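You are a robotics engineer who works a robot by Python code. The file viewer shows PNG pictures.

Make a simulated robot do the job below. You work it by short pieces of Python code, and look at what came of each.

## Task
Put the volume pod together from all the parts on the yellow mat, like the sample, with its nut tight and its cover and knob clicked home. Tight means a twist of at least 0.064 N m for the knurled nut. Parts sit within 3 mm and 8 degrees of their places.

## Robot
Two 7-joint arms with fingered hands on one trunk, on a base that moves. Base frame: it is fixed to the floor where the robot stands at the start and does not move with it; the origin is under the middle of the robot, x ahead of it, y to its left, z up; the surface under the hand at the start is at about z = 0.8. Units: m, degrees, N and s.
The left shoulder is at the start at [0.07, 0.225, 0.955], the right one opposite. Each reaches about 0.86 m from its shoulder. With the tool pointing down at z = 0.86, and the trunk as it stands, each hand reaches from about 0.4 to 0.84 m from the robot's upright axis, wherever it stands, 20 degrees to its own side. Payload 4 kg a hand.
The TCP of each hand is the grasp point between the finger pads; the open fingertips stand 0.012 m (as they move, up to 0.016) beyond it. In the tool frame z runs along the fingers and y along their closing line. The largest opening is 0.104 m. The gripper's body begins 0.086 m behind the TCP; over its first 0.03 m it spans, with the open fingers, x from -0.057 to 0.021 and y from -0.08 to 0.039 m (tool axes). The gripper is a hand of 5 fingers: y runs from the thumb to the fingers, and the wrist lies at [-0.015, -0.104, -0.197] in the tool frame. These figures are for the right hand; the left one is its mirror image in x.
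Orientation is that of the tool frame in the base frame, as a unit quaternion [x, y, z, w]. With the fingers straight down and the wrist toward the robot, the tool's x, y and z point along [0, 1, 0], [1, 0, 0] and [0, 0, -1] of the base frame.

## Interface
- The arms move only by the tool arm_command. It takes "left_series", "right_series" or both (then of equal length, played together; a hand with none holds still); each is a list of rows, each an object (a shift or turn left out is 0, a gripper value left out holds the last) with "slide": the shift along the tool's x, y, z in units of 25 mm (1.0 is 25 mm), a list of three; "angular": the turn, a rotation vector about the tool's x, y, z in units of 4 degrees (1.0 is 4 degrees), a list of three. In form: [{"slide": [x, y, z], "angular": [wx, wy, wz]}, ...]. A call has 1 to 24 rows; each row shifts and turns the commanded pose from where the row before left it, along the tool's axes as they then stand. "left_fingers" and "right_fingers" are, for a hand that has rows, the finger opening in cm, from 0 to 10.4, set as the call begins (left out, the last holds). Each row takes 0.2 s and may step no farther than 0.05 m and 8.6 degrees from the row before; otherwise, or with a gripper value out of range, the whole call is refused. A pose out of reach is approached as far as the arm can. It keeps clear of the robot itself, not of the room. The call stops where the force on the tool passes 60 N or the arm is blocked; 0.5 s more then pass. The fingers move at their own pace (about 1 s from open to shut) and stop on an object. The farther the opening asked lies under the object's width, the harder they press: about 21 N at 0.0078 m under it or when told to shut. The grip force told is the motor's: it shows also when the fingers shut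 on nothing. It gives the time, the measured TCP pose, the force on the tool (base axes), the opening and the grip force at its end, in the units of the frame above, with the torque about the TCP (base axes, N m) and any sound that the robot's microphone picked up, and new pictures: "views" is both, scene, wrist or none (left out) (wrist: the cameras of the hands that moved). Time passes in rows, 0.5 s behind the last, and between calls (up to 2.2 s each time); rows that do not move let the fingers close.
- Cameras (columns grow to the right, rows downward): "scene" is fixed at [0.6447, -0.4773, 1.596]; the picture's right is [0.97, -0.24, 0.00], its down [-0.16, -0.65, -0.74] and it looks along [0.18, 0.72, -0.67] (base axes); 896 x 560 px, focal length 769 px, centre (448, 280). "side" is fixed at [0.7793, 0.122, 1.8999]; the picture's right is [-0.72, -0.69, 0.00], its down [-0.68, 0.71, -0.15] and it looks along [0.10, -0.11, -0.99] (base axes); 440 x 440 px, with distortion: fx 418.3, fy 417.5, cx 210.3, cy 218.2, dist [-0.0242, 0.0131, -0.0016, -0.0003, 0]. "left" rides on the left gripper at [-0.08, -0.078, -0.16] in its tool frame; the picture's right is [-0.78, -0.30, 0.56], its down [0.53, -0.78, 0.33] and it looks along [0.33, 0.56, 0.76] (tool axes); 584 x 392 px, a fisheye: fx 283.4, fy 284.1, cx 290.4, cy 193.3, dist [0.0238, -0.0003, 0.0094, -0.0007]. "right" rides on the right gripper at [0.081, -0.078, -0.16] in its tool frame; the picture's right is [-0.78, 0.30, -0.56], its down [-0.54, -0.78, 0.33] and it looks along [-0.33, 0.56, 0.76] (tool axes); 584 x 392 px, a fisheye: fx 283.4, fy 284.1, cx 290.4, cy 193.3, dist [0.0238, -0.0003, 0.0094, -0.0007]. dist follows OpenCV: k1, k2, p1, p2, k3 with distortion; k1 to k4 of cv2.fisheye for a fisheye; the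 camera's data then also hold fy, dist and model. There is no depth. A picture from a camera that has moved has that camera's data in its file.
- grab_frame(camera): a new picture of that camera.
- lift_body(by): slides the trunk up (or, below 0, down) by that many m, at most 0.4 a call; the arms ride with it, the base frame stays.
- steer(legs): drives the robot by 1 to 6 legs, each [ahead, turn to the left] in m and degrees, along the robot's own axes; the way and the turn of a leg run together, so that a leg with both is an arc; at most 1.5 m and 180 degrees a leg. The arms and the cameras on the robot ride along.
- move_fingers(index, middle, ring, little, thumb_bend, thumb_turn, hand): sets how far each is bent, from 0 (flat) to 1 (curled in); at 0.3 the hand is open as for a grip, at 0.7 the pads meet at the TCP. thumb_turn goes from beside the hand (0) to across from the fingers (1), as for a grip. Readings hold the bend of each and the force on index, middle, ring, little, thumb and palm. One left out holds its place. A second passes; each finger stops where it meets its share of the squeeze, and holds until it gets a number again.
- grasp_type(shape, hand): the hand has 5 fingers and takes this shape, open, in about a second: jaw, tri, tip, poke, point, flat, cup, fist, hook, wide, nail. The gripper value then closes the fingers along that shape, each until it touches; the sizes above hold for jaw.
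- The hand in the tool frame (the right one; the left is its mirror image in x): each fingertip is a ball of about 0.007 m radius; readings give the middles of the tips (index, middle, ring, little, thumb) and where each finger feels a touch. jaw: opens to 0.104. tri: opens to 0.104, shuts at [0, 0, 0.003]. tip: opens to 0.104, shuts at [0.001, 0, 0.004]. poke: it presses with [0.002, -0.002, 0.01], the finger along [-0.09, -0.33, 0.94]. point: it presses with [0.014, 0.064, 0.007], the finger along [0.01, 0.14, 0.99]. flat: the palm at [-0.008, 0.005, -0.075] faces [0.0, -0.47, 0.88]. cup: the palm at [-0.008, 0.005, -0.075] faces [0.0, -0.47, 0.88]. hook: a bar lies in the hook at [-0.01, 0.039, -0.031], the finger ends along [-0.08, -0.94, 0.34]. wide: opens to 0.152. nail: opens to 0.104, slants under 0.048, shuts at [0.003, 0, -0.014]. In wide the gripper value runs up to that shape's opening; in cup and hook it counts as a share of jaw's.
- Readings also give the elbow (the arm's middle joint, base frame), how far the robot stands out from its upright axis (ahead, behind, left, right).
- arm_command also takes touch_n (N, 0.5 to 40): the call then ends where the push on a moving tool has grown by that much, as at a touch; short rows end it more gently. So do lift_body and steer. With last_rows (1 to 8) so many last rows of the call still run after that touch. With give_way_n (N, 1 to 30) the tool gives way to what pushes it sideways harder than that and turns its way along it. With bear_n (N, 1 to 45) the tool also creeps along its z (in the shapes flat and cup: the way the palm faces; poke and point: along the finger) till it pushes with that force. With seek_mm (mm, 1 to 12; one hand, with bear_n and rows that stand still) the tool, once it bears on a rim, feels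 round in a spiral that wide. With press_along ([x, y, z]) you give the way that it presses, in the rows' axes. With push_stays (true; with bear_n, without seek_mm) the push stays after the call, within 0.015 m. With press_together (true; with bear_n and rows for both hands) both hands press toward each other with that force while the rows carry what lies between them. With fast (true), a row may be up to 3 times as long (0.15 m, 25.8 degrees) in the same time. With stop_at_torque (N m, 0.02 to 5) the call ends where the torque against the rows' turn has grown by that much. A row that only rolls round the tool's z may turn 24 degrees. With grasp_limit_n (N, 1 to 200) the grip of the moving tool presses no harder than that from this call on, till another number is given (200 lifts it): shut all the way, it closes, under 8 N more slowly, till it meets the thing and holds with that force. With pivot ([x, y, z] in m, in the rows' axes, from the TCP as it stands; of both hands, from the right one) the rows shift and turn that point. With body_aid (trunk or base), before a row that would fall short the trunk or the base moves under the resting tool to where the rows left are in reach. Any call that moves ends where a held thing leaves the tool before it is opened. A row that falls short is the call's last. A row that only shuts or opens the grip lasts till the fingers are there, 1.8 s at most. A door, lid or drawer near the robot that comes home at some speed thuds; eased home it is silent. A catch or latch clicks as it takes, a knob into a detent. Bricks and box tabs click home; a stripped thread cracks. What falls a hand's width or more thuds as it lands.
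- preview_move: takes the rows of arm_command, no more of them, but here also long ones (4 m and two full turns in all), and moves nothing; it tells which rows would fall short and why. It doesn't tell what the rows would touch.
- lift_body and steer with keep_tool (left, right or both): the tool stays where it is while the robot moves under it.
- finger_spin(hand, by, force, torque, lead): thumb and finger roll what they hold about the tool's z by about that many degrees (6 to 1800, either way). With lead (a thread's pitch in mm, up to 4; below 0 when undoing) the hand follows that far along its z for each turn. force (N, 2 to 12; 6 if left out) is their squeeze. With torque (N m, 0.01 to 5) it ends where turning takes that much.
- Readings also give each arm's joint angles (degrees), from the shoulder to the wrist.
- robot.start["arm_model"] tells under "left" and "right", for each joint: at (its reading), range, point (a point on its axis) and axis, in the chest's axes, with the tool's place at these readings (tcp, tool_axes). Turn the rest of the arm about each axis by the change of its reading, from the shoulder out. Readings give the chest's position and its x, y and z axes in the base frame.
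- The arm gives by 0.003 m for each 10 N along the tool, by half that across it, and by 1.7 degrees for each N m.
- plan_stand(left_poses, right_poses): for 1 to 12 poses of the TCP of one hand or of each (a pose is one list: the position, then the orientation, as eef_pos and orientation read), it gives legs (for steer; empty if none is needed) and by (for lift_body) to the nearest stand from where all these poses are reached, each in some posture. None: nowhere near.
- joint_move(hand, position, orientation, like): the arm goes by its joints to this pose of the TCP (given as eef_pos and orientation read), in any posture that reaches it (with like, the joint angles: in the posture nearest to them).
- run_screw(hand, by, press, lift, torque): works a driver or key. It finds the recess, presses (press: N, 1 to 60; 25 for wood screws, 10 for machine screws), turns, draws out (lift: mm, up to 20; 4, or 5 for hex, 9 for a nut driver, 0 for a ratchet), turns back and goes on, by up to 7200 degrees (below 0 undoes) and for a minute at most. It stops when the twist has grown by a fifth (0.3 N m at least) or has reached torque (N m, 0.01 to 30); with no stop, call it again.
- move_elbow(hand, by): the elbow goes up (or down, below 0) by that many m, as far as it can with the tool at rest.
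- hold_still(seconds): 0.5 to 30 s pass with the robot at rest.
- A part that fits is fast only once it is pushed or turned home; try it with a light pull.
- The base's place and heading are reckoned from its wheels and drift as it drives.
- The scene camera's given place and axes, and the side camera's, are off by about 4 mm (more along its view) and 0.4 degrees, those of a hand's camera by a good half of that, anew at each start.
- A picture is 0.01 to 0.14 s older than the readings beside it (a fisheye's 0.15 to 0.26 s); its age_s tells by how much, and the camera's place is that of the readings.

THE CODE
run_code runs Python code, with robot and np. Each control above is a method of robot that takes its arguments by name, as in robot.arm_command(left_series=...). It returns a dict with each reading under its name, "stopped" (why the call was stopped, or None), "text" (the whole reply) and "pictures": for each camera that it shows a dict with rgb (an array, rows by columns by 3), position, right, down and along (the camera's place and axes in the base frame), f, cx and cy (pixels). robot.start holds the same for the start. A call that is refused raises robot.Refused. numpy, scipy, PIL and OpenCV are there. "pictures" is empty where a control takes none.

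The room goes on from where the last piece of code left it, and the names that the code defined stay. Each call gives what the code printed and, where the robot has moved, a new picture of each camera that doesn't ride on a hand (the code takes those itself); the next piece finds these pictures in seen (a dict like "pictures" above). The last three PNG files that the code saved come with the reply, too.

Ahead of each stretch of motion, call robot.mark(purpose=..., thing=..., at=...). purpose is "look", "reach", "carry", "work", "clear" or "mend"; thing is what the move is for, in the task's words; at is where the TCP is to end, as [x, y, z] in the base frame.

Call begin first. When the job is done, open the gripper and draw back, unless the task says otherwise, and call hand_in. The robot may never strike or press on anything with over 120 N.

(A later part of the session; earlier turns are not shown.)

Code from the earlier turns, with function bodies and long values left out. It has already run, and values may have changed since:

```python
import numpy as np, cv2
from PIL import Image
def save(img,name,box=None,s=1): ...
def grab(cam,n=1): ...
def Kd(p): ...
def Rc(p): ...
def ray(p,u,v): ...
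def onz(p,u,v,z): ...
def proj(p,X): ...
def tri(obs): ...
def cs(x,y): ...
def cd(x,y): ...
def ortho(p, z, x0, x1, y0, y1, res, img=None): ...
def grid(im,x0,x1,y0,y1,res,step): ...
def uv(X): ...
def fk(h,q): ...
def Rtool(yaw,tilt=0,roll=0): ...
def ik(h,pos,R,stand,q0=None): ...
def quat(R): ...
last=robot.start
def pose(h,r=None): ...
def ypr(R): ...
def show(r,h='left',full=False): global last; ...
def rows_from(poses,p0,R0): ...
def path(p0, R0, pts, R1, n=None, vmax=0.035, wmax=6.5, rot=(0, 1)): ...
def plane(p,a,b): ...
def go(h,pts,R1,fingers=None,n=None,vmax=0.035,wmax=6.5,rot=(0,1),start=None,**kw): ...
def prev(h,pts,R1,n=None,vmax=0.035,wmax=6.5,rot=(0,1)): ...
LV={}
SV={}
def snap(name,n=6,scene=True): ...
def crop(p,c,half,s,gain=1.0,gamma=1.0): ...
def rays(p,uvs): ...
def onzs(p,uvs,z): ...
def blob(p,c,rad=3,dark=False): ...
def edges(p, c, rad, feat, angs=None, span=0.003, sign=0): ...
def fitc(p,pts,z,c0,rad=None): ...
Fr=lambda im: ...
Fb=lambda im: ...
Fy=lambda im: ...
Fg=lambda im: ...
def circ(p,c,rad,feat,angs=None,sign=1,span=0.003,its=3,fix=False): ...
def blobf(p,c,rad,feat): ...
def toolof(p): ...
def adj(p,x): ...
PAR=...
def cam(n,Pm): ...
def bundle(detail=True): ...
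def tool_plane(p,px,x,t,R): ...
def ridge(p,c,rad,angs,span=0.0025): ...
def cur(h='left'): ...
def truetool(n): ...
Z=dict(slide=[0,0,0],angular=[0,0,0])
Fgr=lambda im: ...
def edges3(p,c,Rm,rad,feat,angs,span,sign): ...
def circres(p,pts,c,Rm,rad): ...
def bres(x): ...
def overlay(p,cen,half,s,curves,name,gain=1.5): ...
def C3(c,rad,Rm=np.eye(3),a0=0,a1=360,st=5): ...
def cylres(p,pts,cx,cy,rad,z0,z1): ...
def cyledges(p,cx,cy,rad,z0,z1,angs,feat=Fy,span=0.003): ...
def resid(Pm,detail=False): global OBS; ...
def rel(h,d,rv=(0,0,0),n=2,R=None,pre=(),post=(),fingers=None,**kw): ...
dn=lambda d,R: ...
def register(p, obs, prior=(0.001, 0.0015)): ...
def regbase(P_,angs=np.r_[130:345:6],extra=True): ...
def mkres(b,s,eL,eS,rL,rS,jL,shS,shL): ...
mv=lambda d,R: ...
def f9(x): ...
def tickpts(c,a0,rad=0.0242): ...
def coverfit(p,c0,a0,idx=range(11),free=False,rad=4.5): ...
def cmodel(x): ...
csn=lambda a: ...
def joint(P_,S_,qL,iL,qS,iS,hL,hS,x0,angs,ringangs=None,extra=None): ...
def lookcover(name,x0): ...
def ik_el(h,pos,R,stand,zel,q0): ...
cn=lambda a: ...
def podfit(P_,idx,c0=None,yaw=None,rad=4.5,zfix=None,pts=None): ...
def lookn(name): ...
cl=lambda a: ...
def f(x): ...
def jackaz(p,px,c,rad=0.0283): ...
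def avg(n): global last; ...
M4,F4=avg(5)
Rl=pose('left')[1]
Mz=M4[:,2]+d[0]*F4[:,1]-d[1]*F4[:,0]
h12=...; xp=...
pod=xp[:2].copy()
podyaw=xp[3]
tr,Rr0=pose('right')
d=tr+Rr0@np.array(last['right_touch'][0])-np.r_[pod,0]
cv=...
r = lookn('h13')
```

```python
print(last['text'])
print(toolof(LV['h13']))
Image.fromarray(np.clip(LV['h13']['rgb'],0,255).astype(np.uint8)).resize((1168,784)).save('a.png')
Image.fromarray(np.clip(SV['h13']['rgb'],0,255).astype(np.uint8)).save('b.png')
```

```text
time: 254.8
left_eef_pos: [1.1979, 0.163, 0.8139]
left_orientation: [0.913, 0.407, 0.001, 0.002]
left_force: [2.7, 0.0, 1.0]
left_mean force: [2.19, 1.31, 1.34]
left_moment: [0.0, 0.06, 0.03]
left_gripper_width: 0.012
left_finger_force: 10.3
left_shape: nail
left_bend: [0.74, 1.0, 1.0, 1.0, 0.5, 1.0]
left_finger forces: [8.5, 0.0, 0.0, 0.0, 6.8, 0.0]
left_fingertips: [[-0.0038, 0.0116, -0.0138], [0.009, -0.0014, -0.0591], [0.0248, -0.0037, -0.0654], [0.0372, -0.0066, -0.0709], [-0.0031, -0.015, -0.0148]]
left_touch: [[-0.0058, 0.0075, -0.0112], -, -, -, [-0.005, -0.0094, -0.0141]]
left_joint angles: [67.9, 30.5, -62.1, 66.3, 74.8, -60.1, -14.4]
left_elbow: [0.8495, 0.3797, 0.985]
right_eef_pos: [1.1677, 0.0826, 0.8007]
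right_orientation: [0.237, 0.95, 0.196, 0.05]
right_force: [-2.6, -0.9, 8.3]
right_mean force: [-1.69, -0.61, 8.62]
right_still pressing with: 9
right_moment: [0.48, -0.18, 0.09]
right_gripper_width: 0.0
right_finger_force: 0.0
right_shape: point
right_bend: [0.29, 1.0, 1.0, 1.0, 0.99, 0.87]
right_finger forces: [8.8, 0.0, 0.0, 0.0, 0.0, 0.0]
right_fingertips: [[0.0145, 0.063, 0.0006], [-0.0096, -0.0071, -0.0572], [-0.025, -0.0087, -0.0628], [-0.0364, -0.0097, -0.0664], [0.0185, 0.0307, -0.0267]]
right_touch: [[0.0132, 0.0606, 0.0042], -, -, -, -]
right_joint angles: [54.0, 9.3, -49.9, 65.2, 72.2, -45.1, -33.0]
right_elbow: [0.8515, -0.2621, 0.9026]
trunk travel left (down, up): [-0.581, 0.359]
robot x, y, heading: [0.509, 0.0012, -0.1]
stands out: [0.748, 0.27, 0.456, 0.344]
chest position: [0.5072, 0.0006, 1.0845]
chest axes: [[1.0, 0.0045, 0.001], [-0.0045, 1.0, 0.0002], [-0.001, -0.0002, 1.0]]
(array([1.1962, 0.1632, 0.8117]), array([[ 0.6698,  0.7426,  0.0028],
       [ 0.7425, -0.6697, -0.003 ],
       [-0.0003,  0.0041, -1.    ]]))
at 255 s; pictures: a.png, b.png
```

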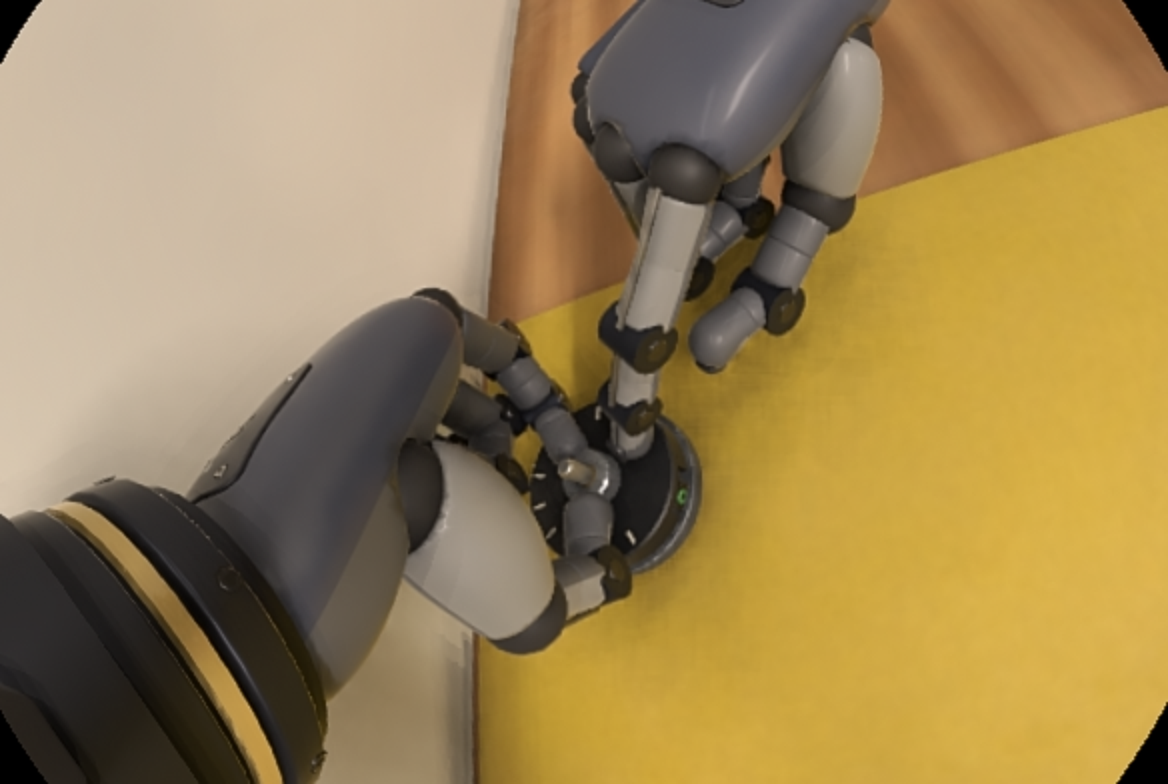

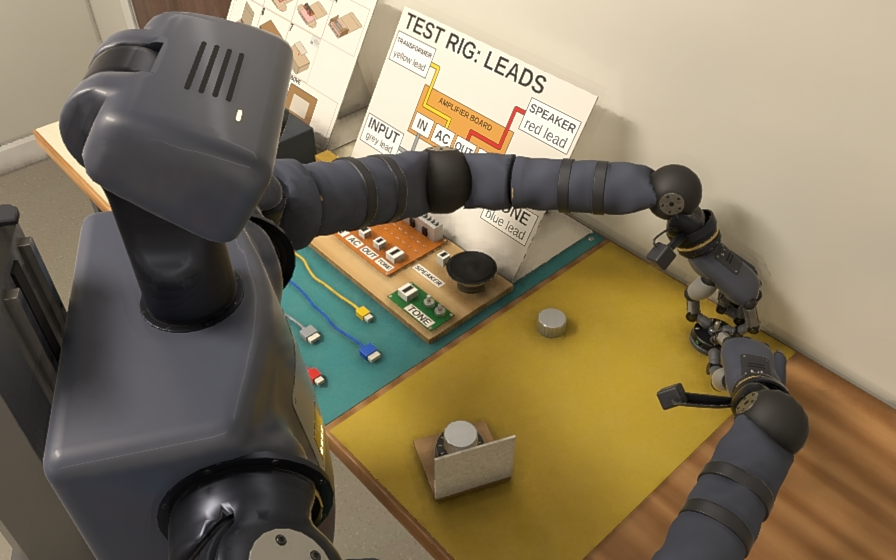

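```python
t0,R0=toolof(LV['h13'])
R1=Rtool(-10)
pc=np.array([-0.0027,-0.001,0])
tgt=np.r_[pod,0]-R1@pc; tgt[2]=t0[2]+0.0015
print(t0,tgt)
robot.mark(purpose='work',thing='knurled nut',at=[float(tgt[0]),float(tgt[1]),0.814])
mid=(t0+tgt)/2+np.array([0,0,0.002])
rows=[Z]+rows_from(path(t0,R0,[mid,tgt],R1,n=6),t0,R0)
r=robot.arm_command(left_series=rows,left_fingers=2.6); show(r,'left')
print(r['right_force'],r['left_fingertips'])
lookn('h14')
print(toolof(LV['h14'])[0])
p=adj(LV['h14'],PAR['Lc'])
print(proj(p,cmodel(np.r_[pod,0.8185,podyaw,0,0])[0]))
```

```text
[1.1962 0.1632 0.8117] [1.1935 0.162  0.8132]
t 257.7 stop None | pos [1.1948 0.1607 0.8151] ypr [-9.98  0.32  0.03] F [0.4, -0.2, 0.3] M [-0.01, 0.04, -0.01] w 0.0272 grip 0.0 [0.0, 0.1, 0.1, 0.0, 0.0, 0.0]
   ["left joints allow a turn about the tool's z of: [80.0, -100.0]"]
[-0.3, -0.4, 9.3] [[-0.0023, 0.0196, -0.0146], [0.0087, -0.0042, -0.0469], [0.0255, -0.0072, -0.0552], [0.0362, -0.0083, -0.0619], [-0.0015, -0.0208, -0.0154]]
[1.1949 0.1606 0.814 ]
[[295.9256 281.5362]
 [282.2202 278.8786]
 [272.154  269.415 ]
 [267.4126 255.6232]
 [268.506  240.3391]
 [275.0206 226.3255]
 [285.8063 216.0795]
 [299.0448 211.6756]
 [312.276  214.4673]
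 [322.5747 224.5605]
 [327.1346 240.2168]]
at 258 s; pictures: scene, side, a.png, b.png, c.png
```

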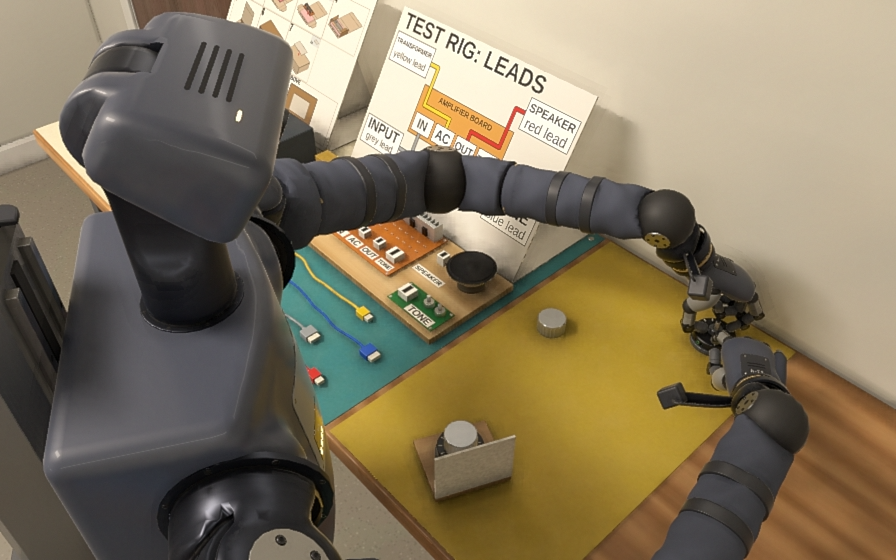

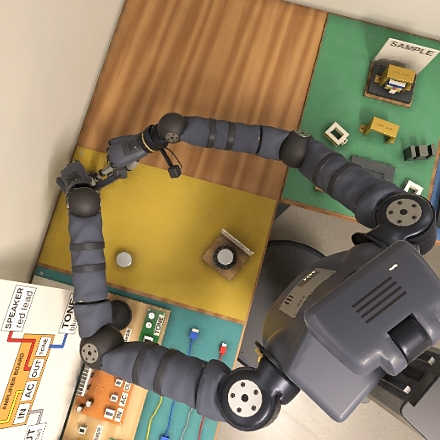

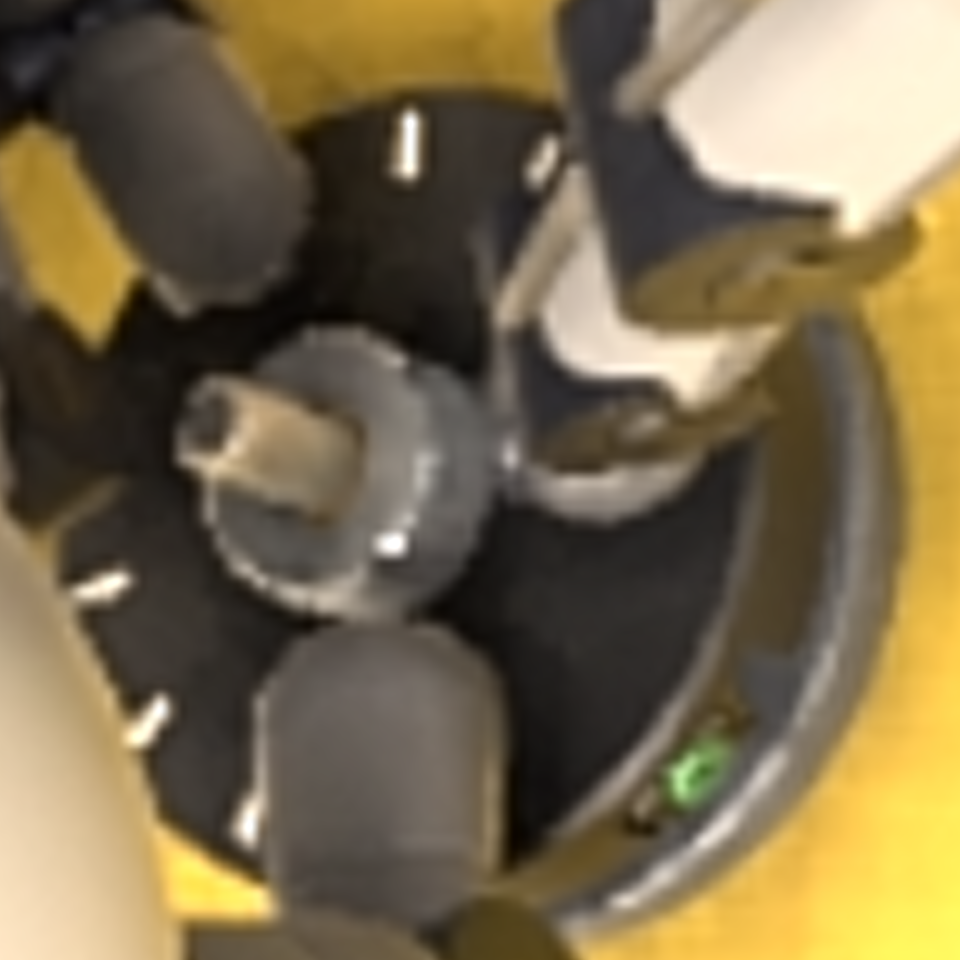

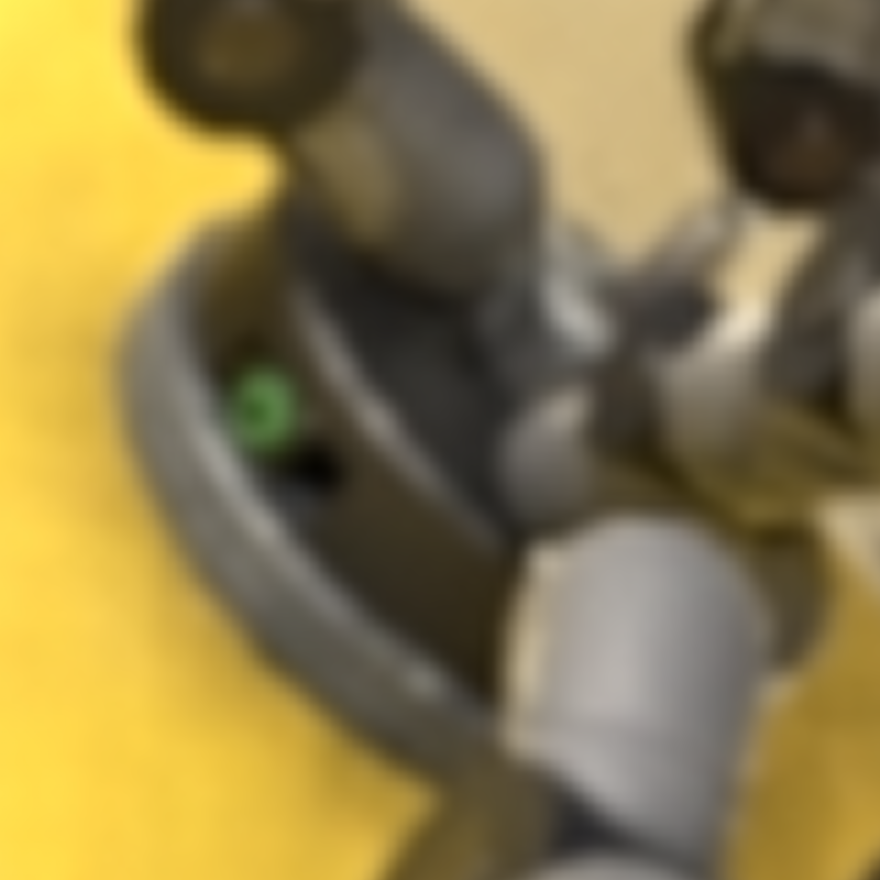

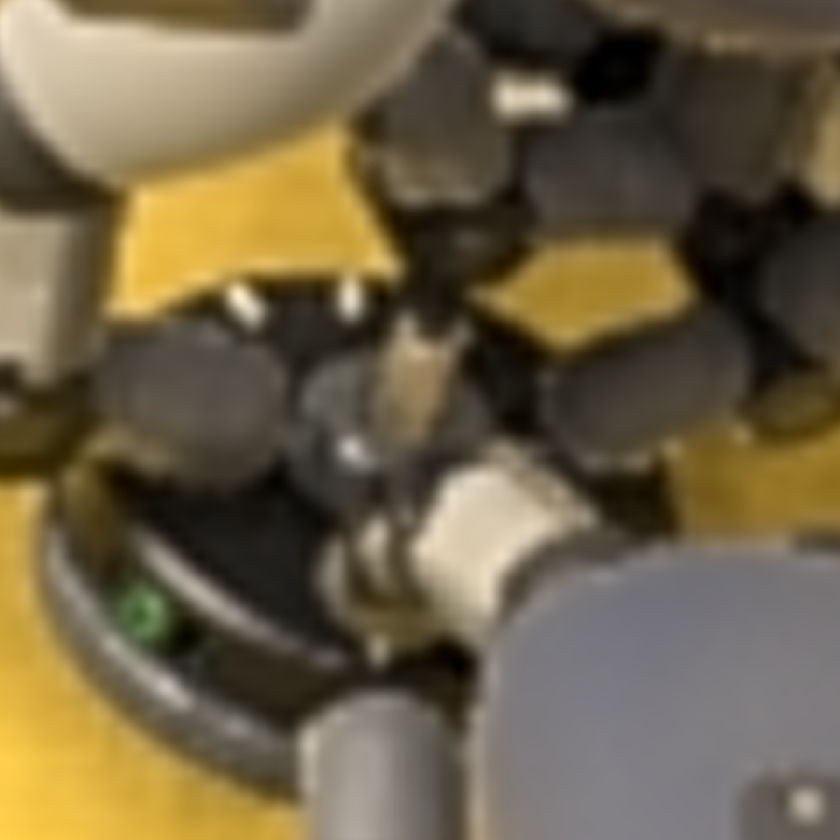

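```python
x,p=podfit(LV['h14'],[2,3,7,8],pts=np.array([[272,266],[267,253],[297.5,208.5],[311.5,210]]),rad=3.5)
x,p=podfit(LV['h14'],[2,3,7],pts=np.array([[272,266],[267,253],[297.5,208.5]]),rad=4)
t,R=toolof(LV['h14'])
# shaft tip and nut top
for uv_,z in [((257+21.0,194+42.5),0.8375),((257+30.5,194+47),0.8265)]:
    X=onz(p,uv_[0]-0.5,uv_[1]-0.5,z); print(X,R.T@(X-t))
```

```text
pod [1.1932 0.158  0.82  ] 194.8 in tool [-0.0028 -0.0012 -0.0059] res [ 1.5 -0.4 -1.3  0.1  3.8  0.2 -2.6  0.1  1.5] sd [0.0007 0.0005 0.0009]
pod [1.194  0.1586 0.8193] 195.3 in tool [-0.0022 -0.0006 -0.0053] res [ 1.6 -0.9 -2.4  0.3  0.1  0.4  0.8] sd [0.0005 0.0003 0.0008]
[1.195  0.1589 0.8375] [-0.0017  0.0005 -0.0235]
[1.1947 0.1594 0.8265] [-0.0012 -0.     -0.0125]
at 258 s; pictures: none, as the robot has not moved
```

```python
R=pose('left')[1]
robot.mark(purpose='work',thing='knurled nut',at=[1.195,0.1605,0.8135])
r=robot.arm_command(left_series=[dn(0.0008,R)]*4,touch_n=1.2); show(r,'left')
r=robot.arm_command(left_series=[Z]*8,left_fingers=0,grasp_limit_n=14); show(r,'left')
print(r['left_fingertips'],r['left_touch'],r['right_force'])
Ms0,Fs0=avg(3)
lookn('h15')
```

```text
t 259.0 stop stopped in row 4 (left hand): the force on the tool changed by as much as was asked; the commanded pose now lies on the row's line, as far along as the tool got | pos [1.1946 0.1608 0.8146] ypr [-9.57 -0.25  0.06] F [0.1, -0.3, 0.8] M [-0.02, -0.04, -0.01] w 0.026 grip 0.0 [1.1, 0.1, 0.0, 0.0, 0.0, 0.0]
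   ["left joints allow a turn about the tool's z of: [80.0, -100.0]", "stopped in row 4 (left hand): the force on the tool changed by as much as was asked; the commanded pose now lies on the row's line, as far along as the tool got"]
t 261.5 stop None | pos [1.1934 0.1615 0.8146] ypr [-9.57 -0.25  0.06] F [-0.3, -0.3, 1.4] M [0.0, 0.0, 0.0] w 0.0115 grip 13.8 [12.4, 0.0, 0.1, 0.0, 12.7, 0.0]
   ["left joints allow a turn about the tool's z of: [80.0, -100.0]"]
[[-0.0044, 0.0118, -0.0127], [0.0077, -0.002, -0.0591], [0.0248, -0.0049, -0.0654], [0.0369, -0.0057, -0.0713], [-0.0026, -0.015, -0.0147]] [[-0.002, 0.0078, -0.0105], None, None, None, [-0.0017, -0.009, -0.0109]] [0.7, -0.8, 8.3]
Mz [0.01 0.   0.03] mean M [0.0033 0.01   0.0133] mean F [ 0.1333 -0.0333  1.8   ] [12.6, 0.0, 0.0, 0.1, 12.4, 0.0] [[-0.0015, 0.0087, -0.0095], None, None, None, [-0.0009, -0.0093, -0.009]] 0.0113 right [-1.0, 0.3, 8.3]
at 263 s; pictures: scene, side, a.png, b.png, c.png
```

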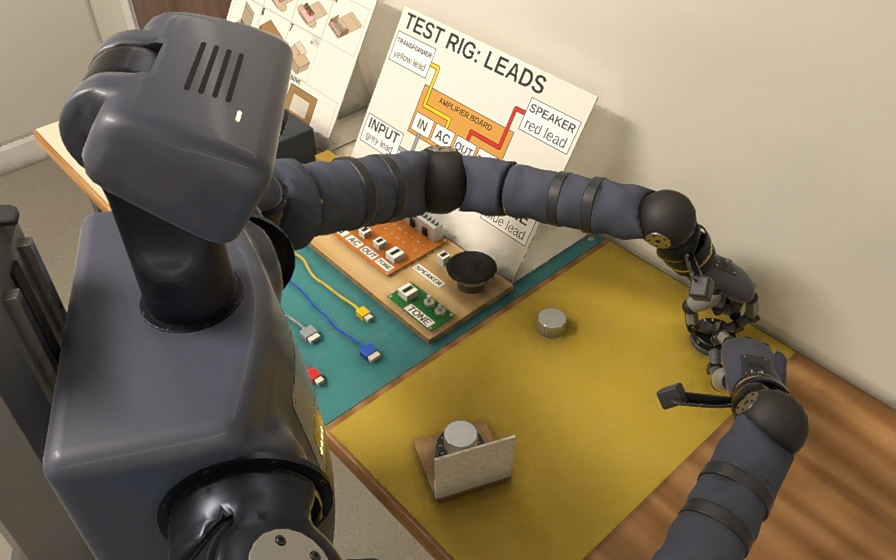

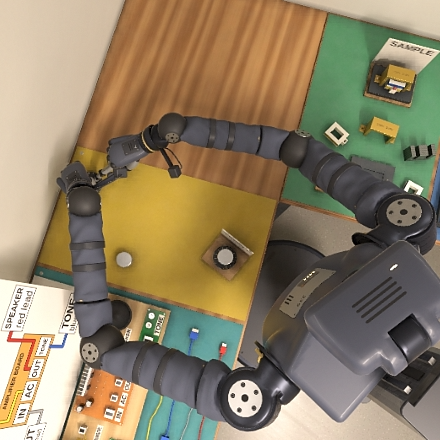

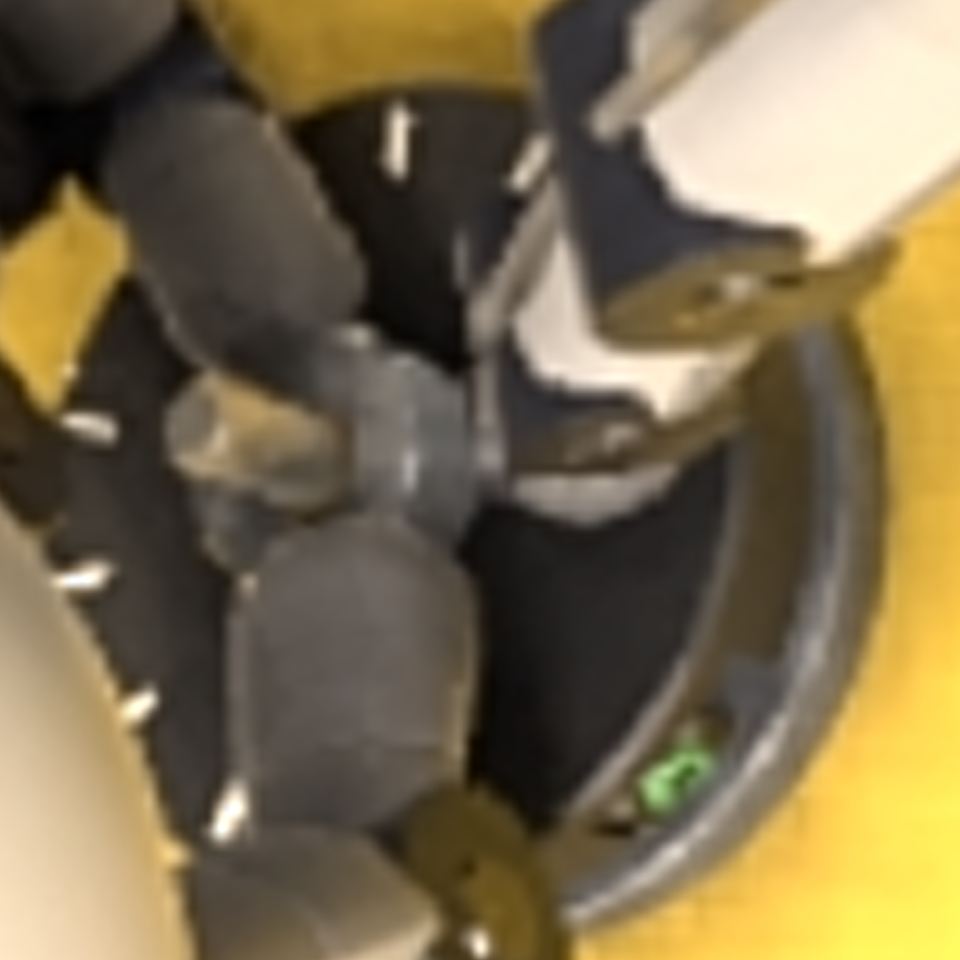

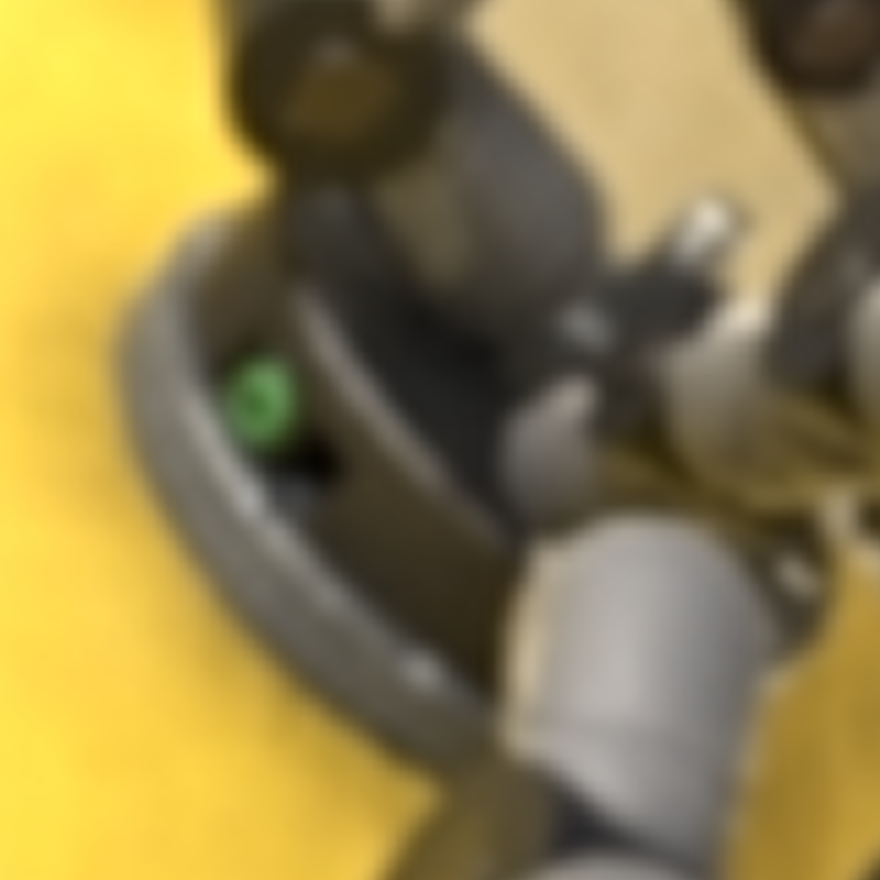

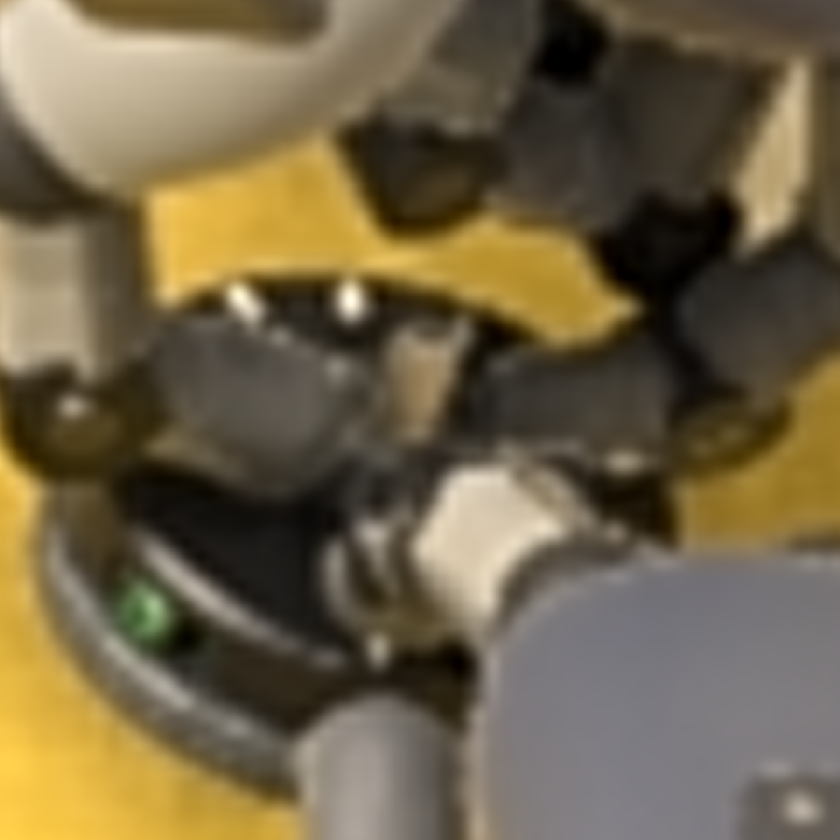

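```python
robot.mark(purpose='work',thing='knurled nut',at=[1.195,0.1615,0.8145])
r=robot.arm_command(left_series=[dict(angular=[0,0,2/4])]*9,pivot=[-0.002,-0.0007,0],stop_at_torque=0.09); show(r,'left')
print(r['left_fingertips'],r['left_touch'],r['right_force'])
Ms1,Fs1=avg(4)
lookn('h16')
```

```text
t 264.8 stop stopped in row 5 (left hand): the torque grew by the amount asked; the commanded pose is now the measured one | pos [1.1938 0.1606 0.8147] ypr [-17.98  -0.24   0.45] F [-0.3, 0.3, 0.9] M [0.0, 0.02, 0.05] w 0.011 grip 14.0 [12.1, 0.0, 0.1, 0.0, 12.3, 0.0]
   ["left joints allow a turn about the tool's z of: [70.0, -110.0]", 'stopped in row 5 (left hand): the torque grew by the amount asked; the commanded pose is now the measured one']
[[-0.0033, 0.013, -0.0132], [0.0077, -0.002, -0.0591], [0.0248, -0.0049, -0.0654], [0.0369, -0.0057, -0.0713], [-0.0034, -0.0145, -0.0143]] [[-0.0048, 0.0089, -0.0097], None, None, None, [-0.0024, -0.0091, -0.0104]] [0.7, -0.7, 7.8]
Mz [0.05 0.06 0.1  0.1 ] mean M [0.0075 0.0225 0.0775] mean F [-0.925 -0.6    0.775] [13.2, 0.0, 0.1, 0.0, 13.1, 0.0] [[-0.0041, 0.0078, -0.01], None, None, None, [-0.0016, -0.0088, -0.0101]] 0.0111 right [-0.7, 1.0, 8.5]
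at 267 s; pictures: scene, side, a.png, b.png, c.png
```

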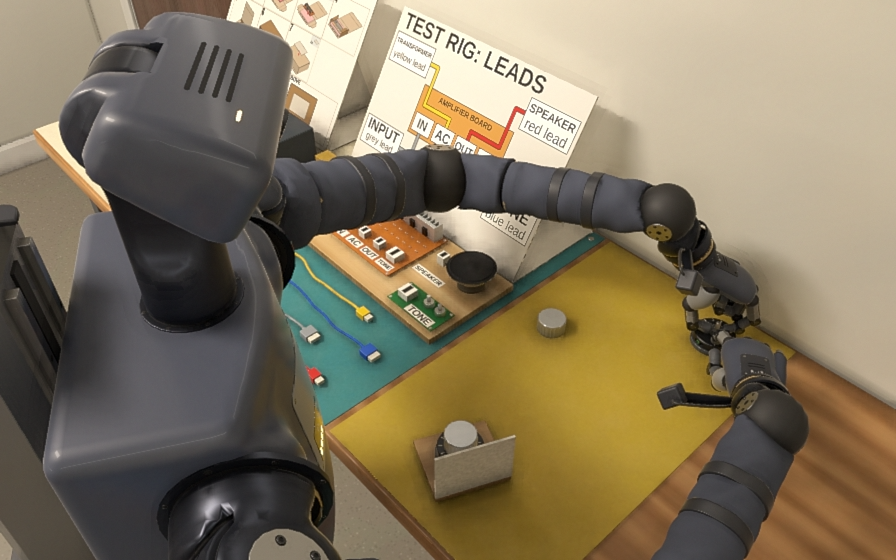

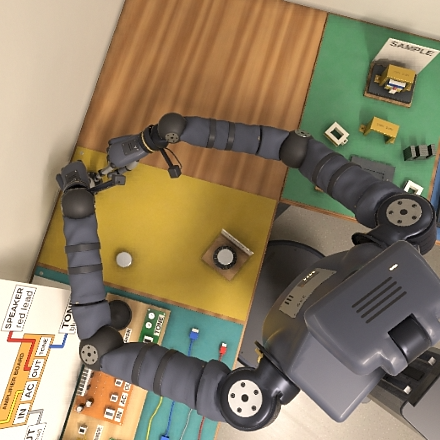

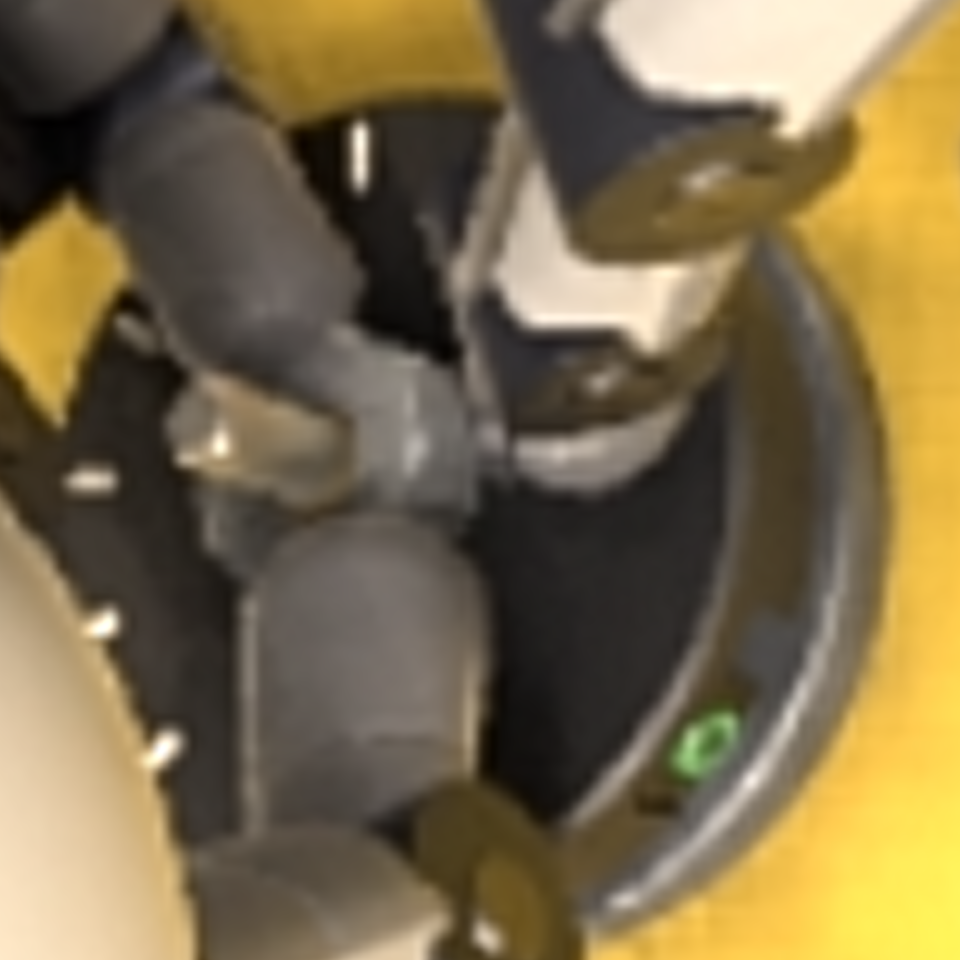

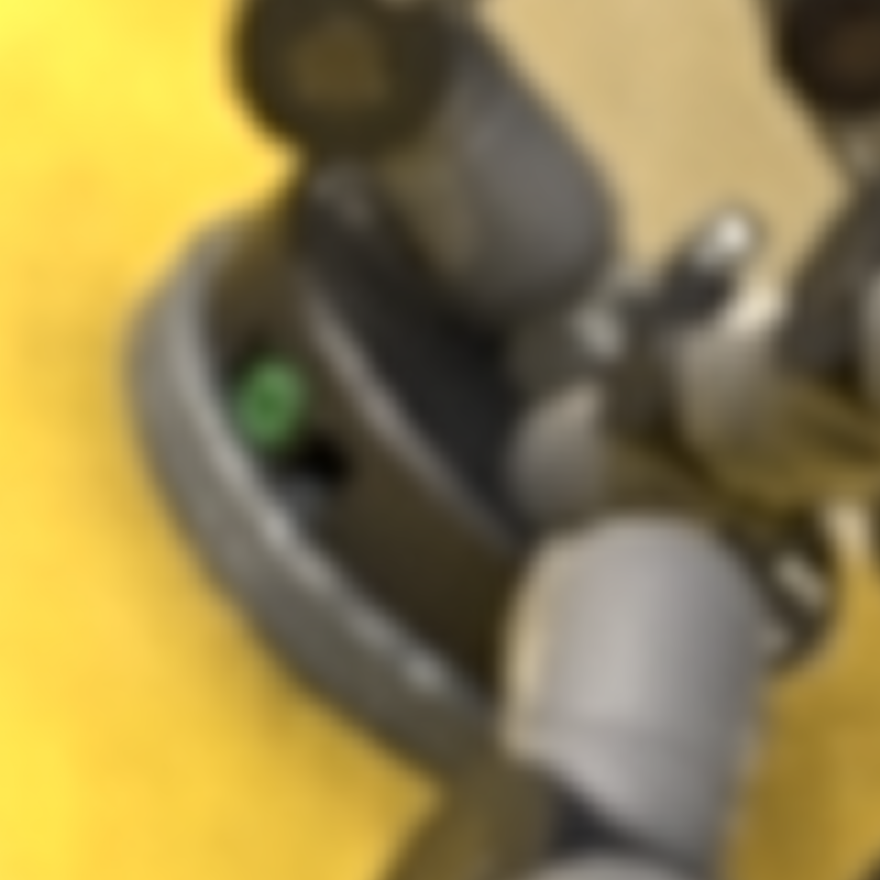

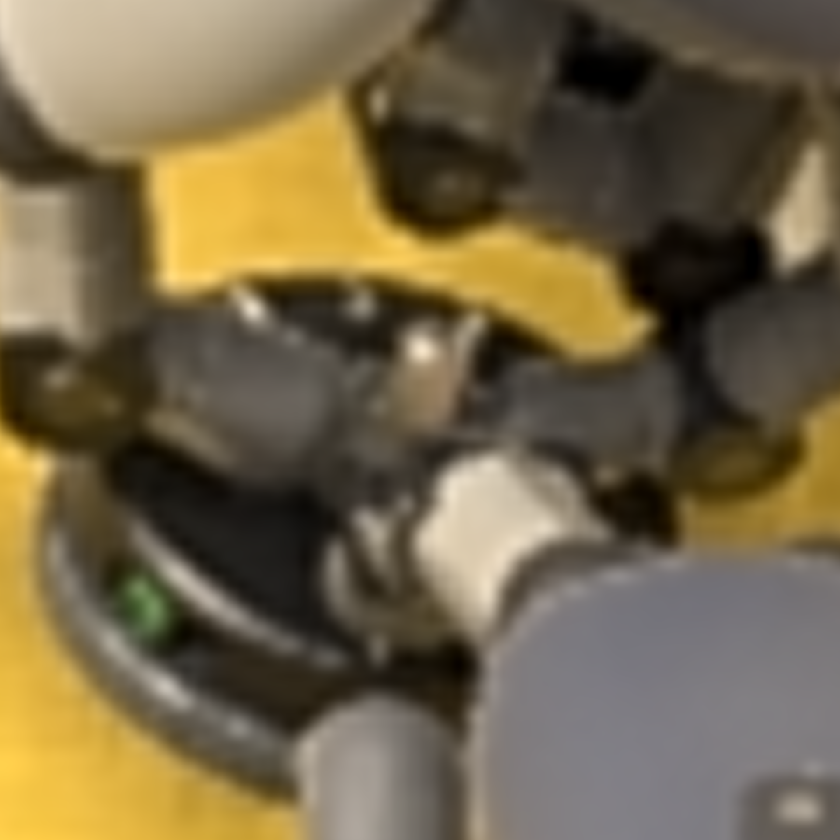

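```python
robot.mark(purpose='work',thing='knurled nut',at=[1.194,0.1612,0.8145])
r=robot.arm_command(left_series=[dict(angular=[0,0,1.75/4])]*2,pivot=[-0.002,-0.0007,0]); show(r,'left')
print(r['left_fingertips'],r['left_touch'],r['right_force'])
Ms2,Fs2=avg(5)
lookn('h17')
for k in ['h15','h16','h17']:
    t,R=toolof(LV[k]); print(k,t,ypr(R))
```

```text
t 267.5 stop None | pos [1.1939 0.1604 0.8147] ypr [-21.19  -0.28   0.61] F [1.1, -1.3, 0.6] M [0.01, 0.01, 0.13] w 0.0111 grip 14.1 [14.5, 0.0, 0.0, 0.0, 12.0, 0.0]
   ["left joints allow a turn about the tool's z of: [60.0, -110.0]"]
[[-0.0032, 0.0129, -0.0134], [0.0077, -0.002, -0.0591], [0.0244, -0.0037, -0.065], [0.0369, -0.0047, -0.0713], [-0.0024, -0.0154, -0.0149]] [[-0.0045, 0.0076, -0.0093], None, None, None, [-0.0008, -0.0085, -0.0102]] [-1.8, -0.6, 9.5]
Mz [0.1  0.13 0.14 0.1  0.12] mean M [0.02  0.016 0.118] mean F [ 1.28 -2.3   0.78] [14.6, 0.1, 0.0, 0.0, 12.2, 0.0] [[-0.0035, 0.0076, -0.0096], None, None, None, [-0.0008, -0.0087, -0.01]] 0.0111 right [-1.2, 1.0, 9.6]
h15 [1.1938 0.1604 0.8129] [-9.72 -0.2   0.13]
h16 [1.1939 0.1601 0.8136] [-17.99  -0.11   0.53]
h17 [1.1944 0.1601 0.813 ] [-21.4   -0.07   0.7 ]
at 270 s; pictures: scene, side, a.png, b.png, c.png
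```

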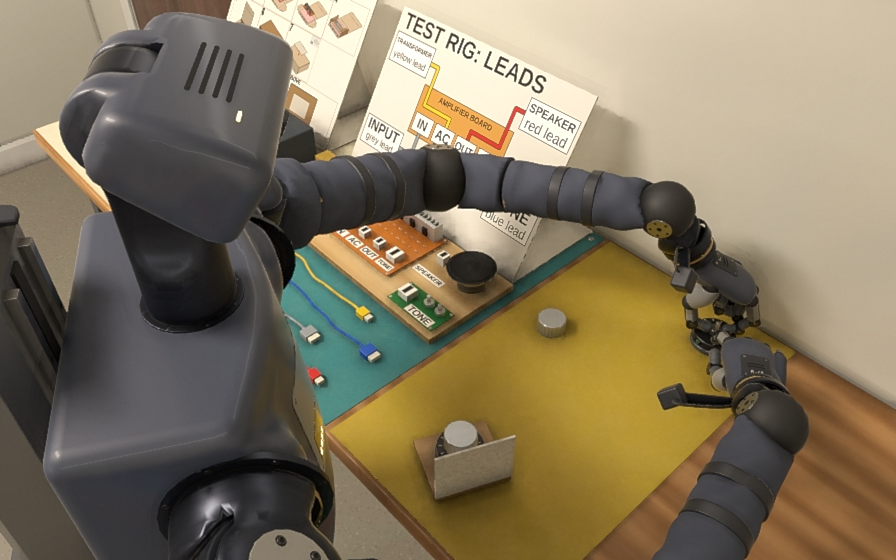

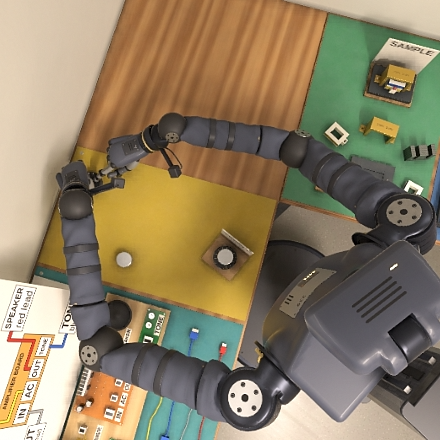

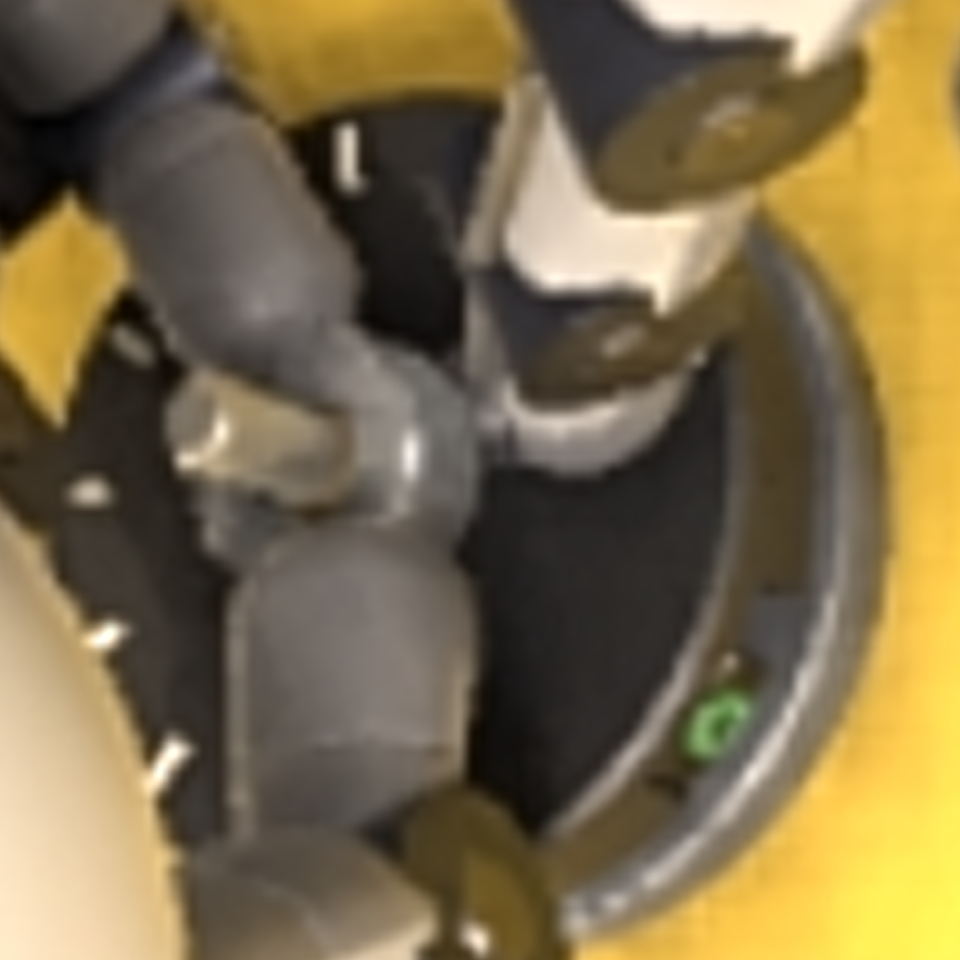

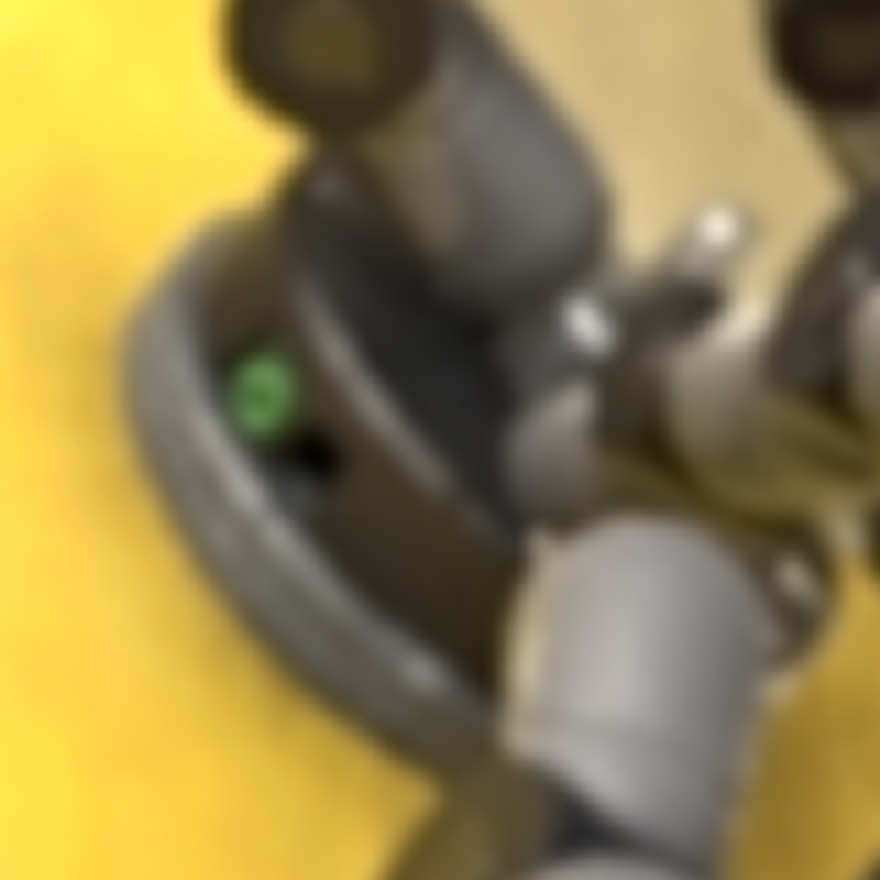

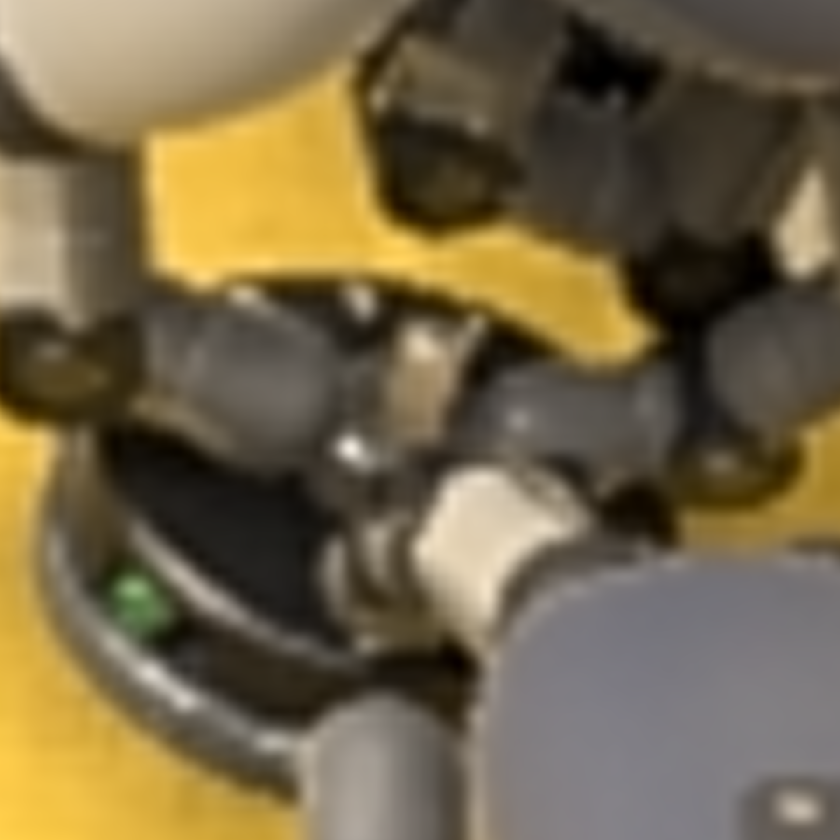

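```python
S=grab('scene',16); Sd=grab('side',16)
ps=adj(S,PAR['S'])
print(proj(ps,[0.9786,0.2396,0.8196]),proj(Sd,[0.9786,0.2396,0.8196]))
Image.fromarray(np.hstack([crop(S,(552,323),24,16,1.2),crop(S,(460,440),24,16,1.2)])).save('a.png')
Image.fromarray(np.hstack([crop(Sd,(124,259),16,24,1.0),crop(Sd,(225,257),16,24,1.0)])).save('b.png')
```

```text
[[551.1463 317.5004]] [[122.885 258.76 ]]
at 270 s; pictures: a.png, b.png
```

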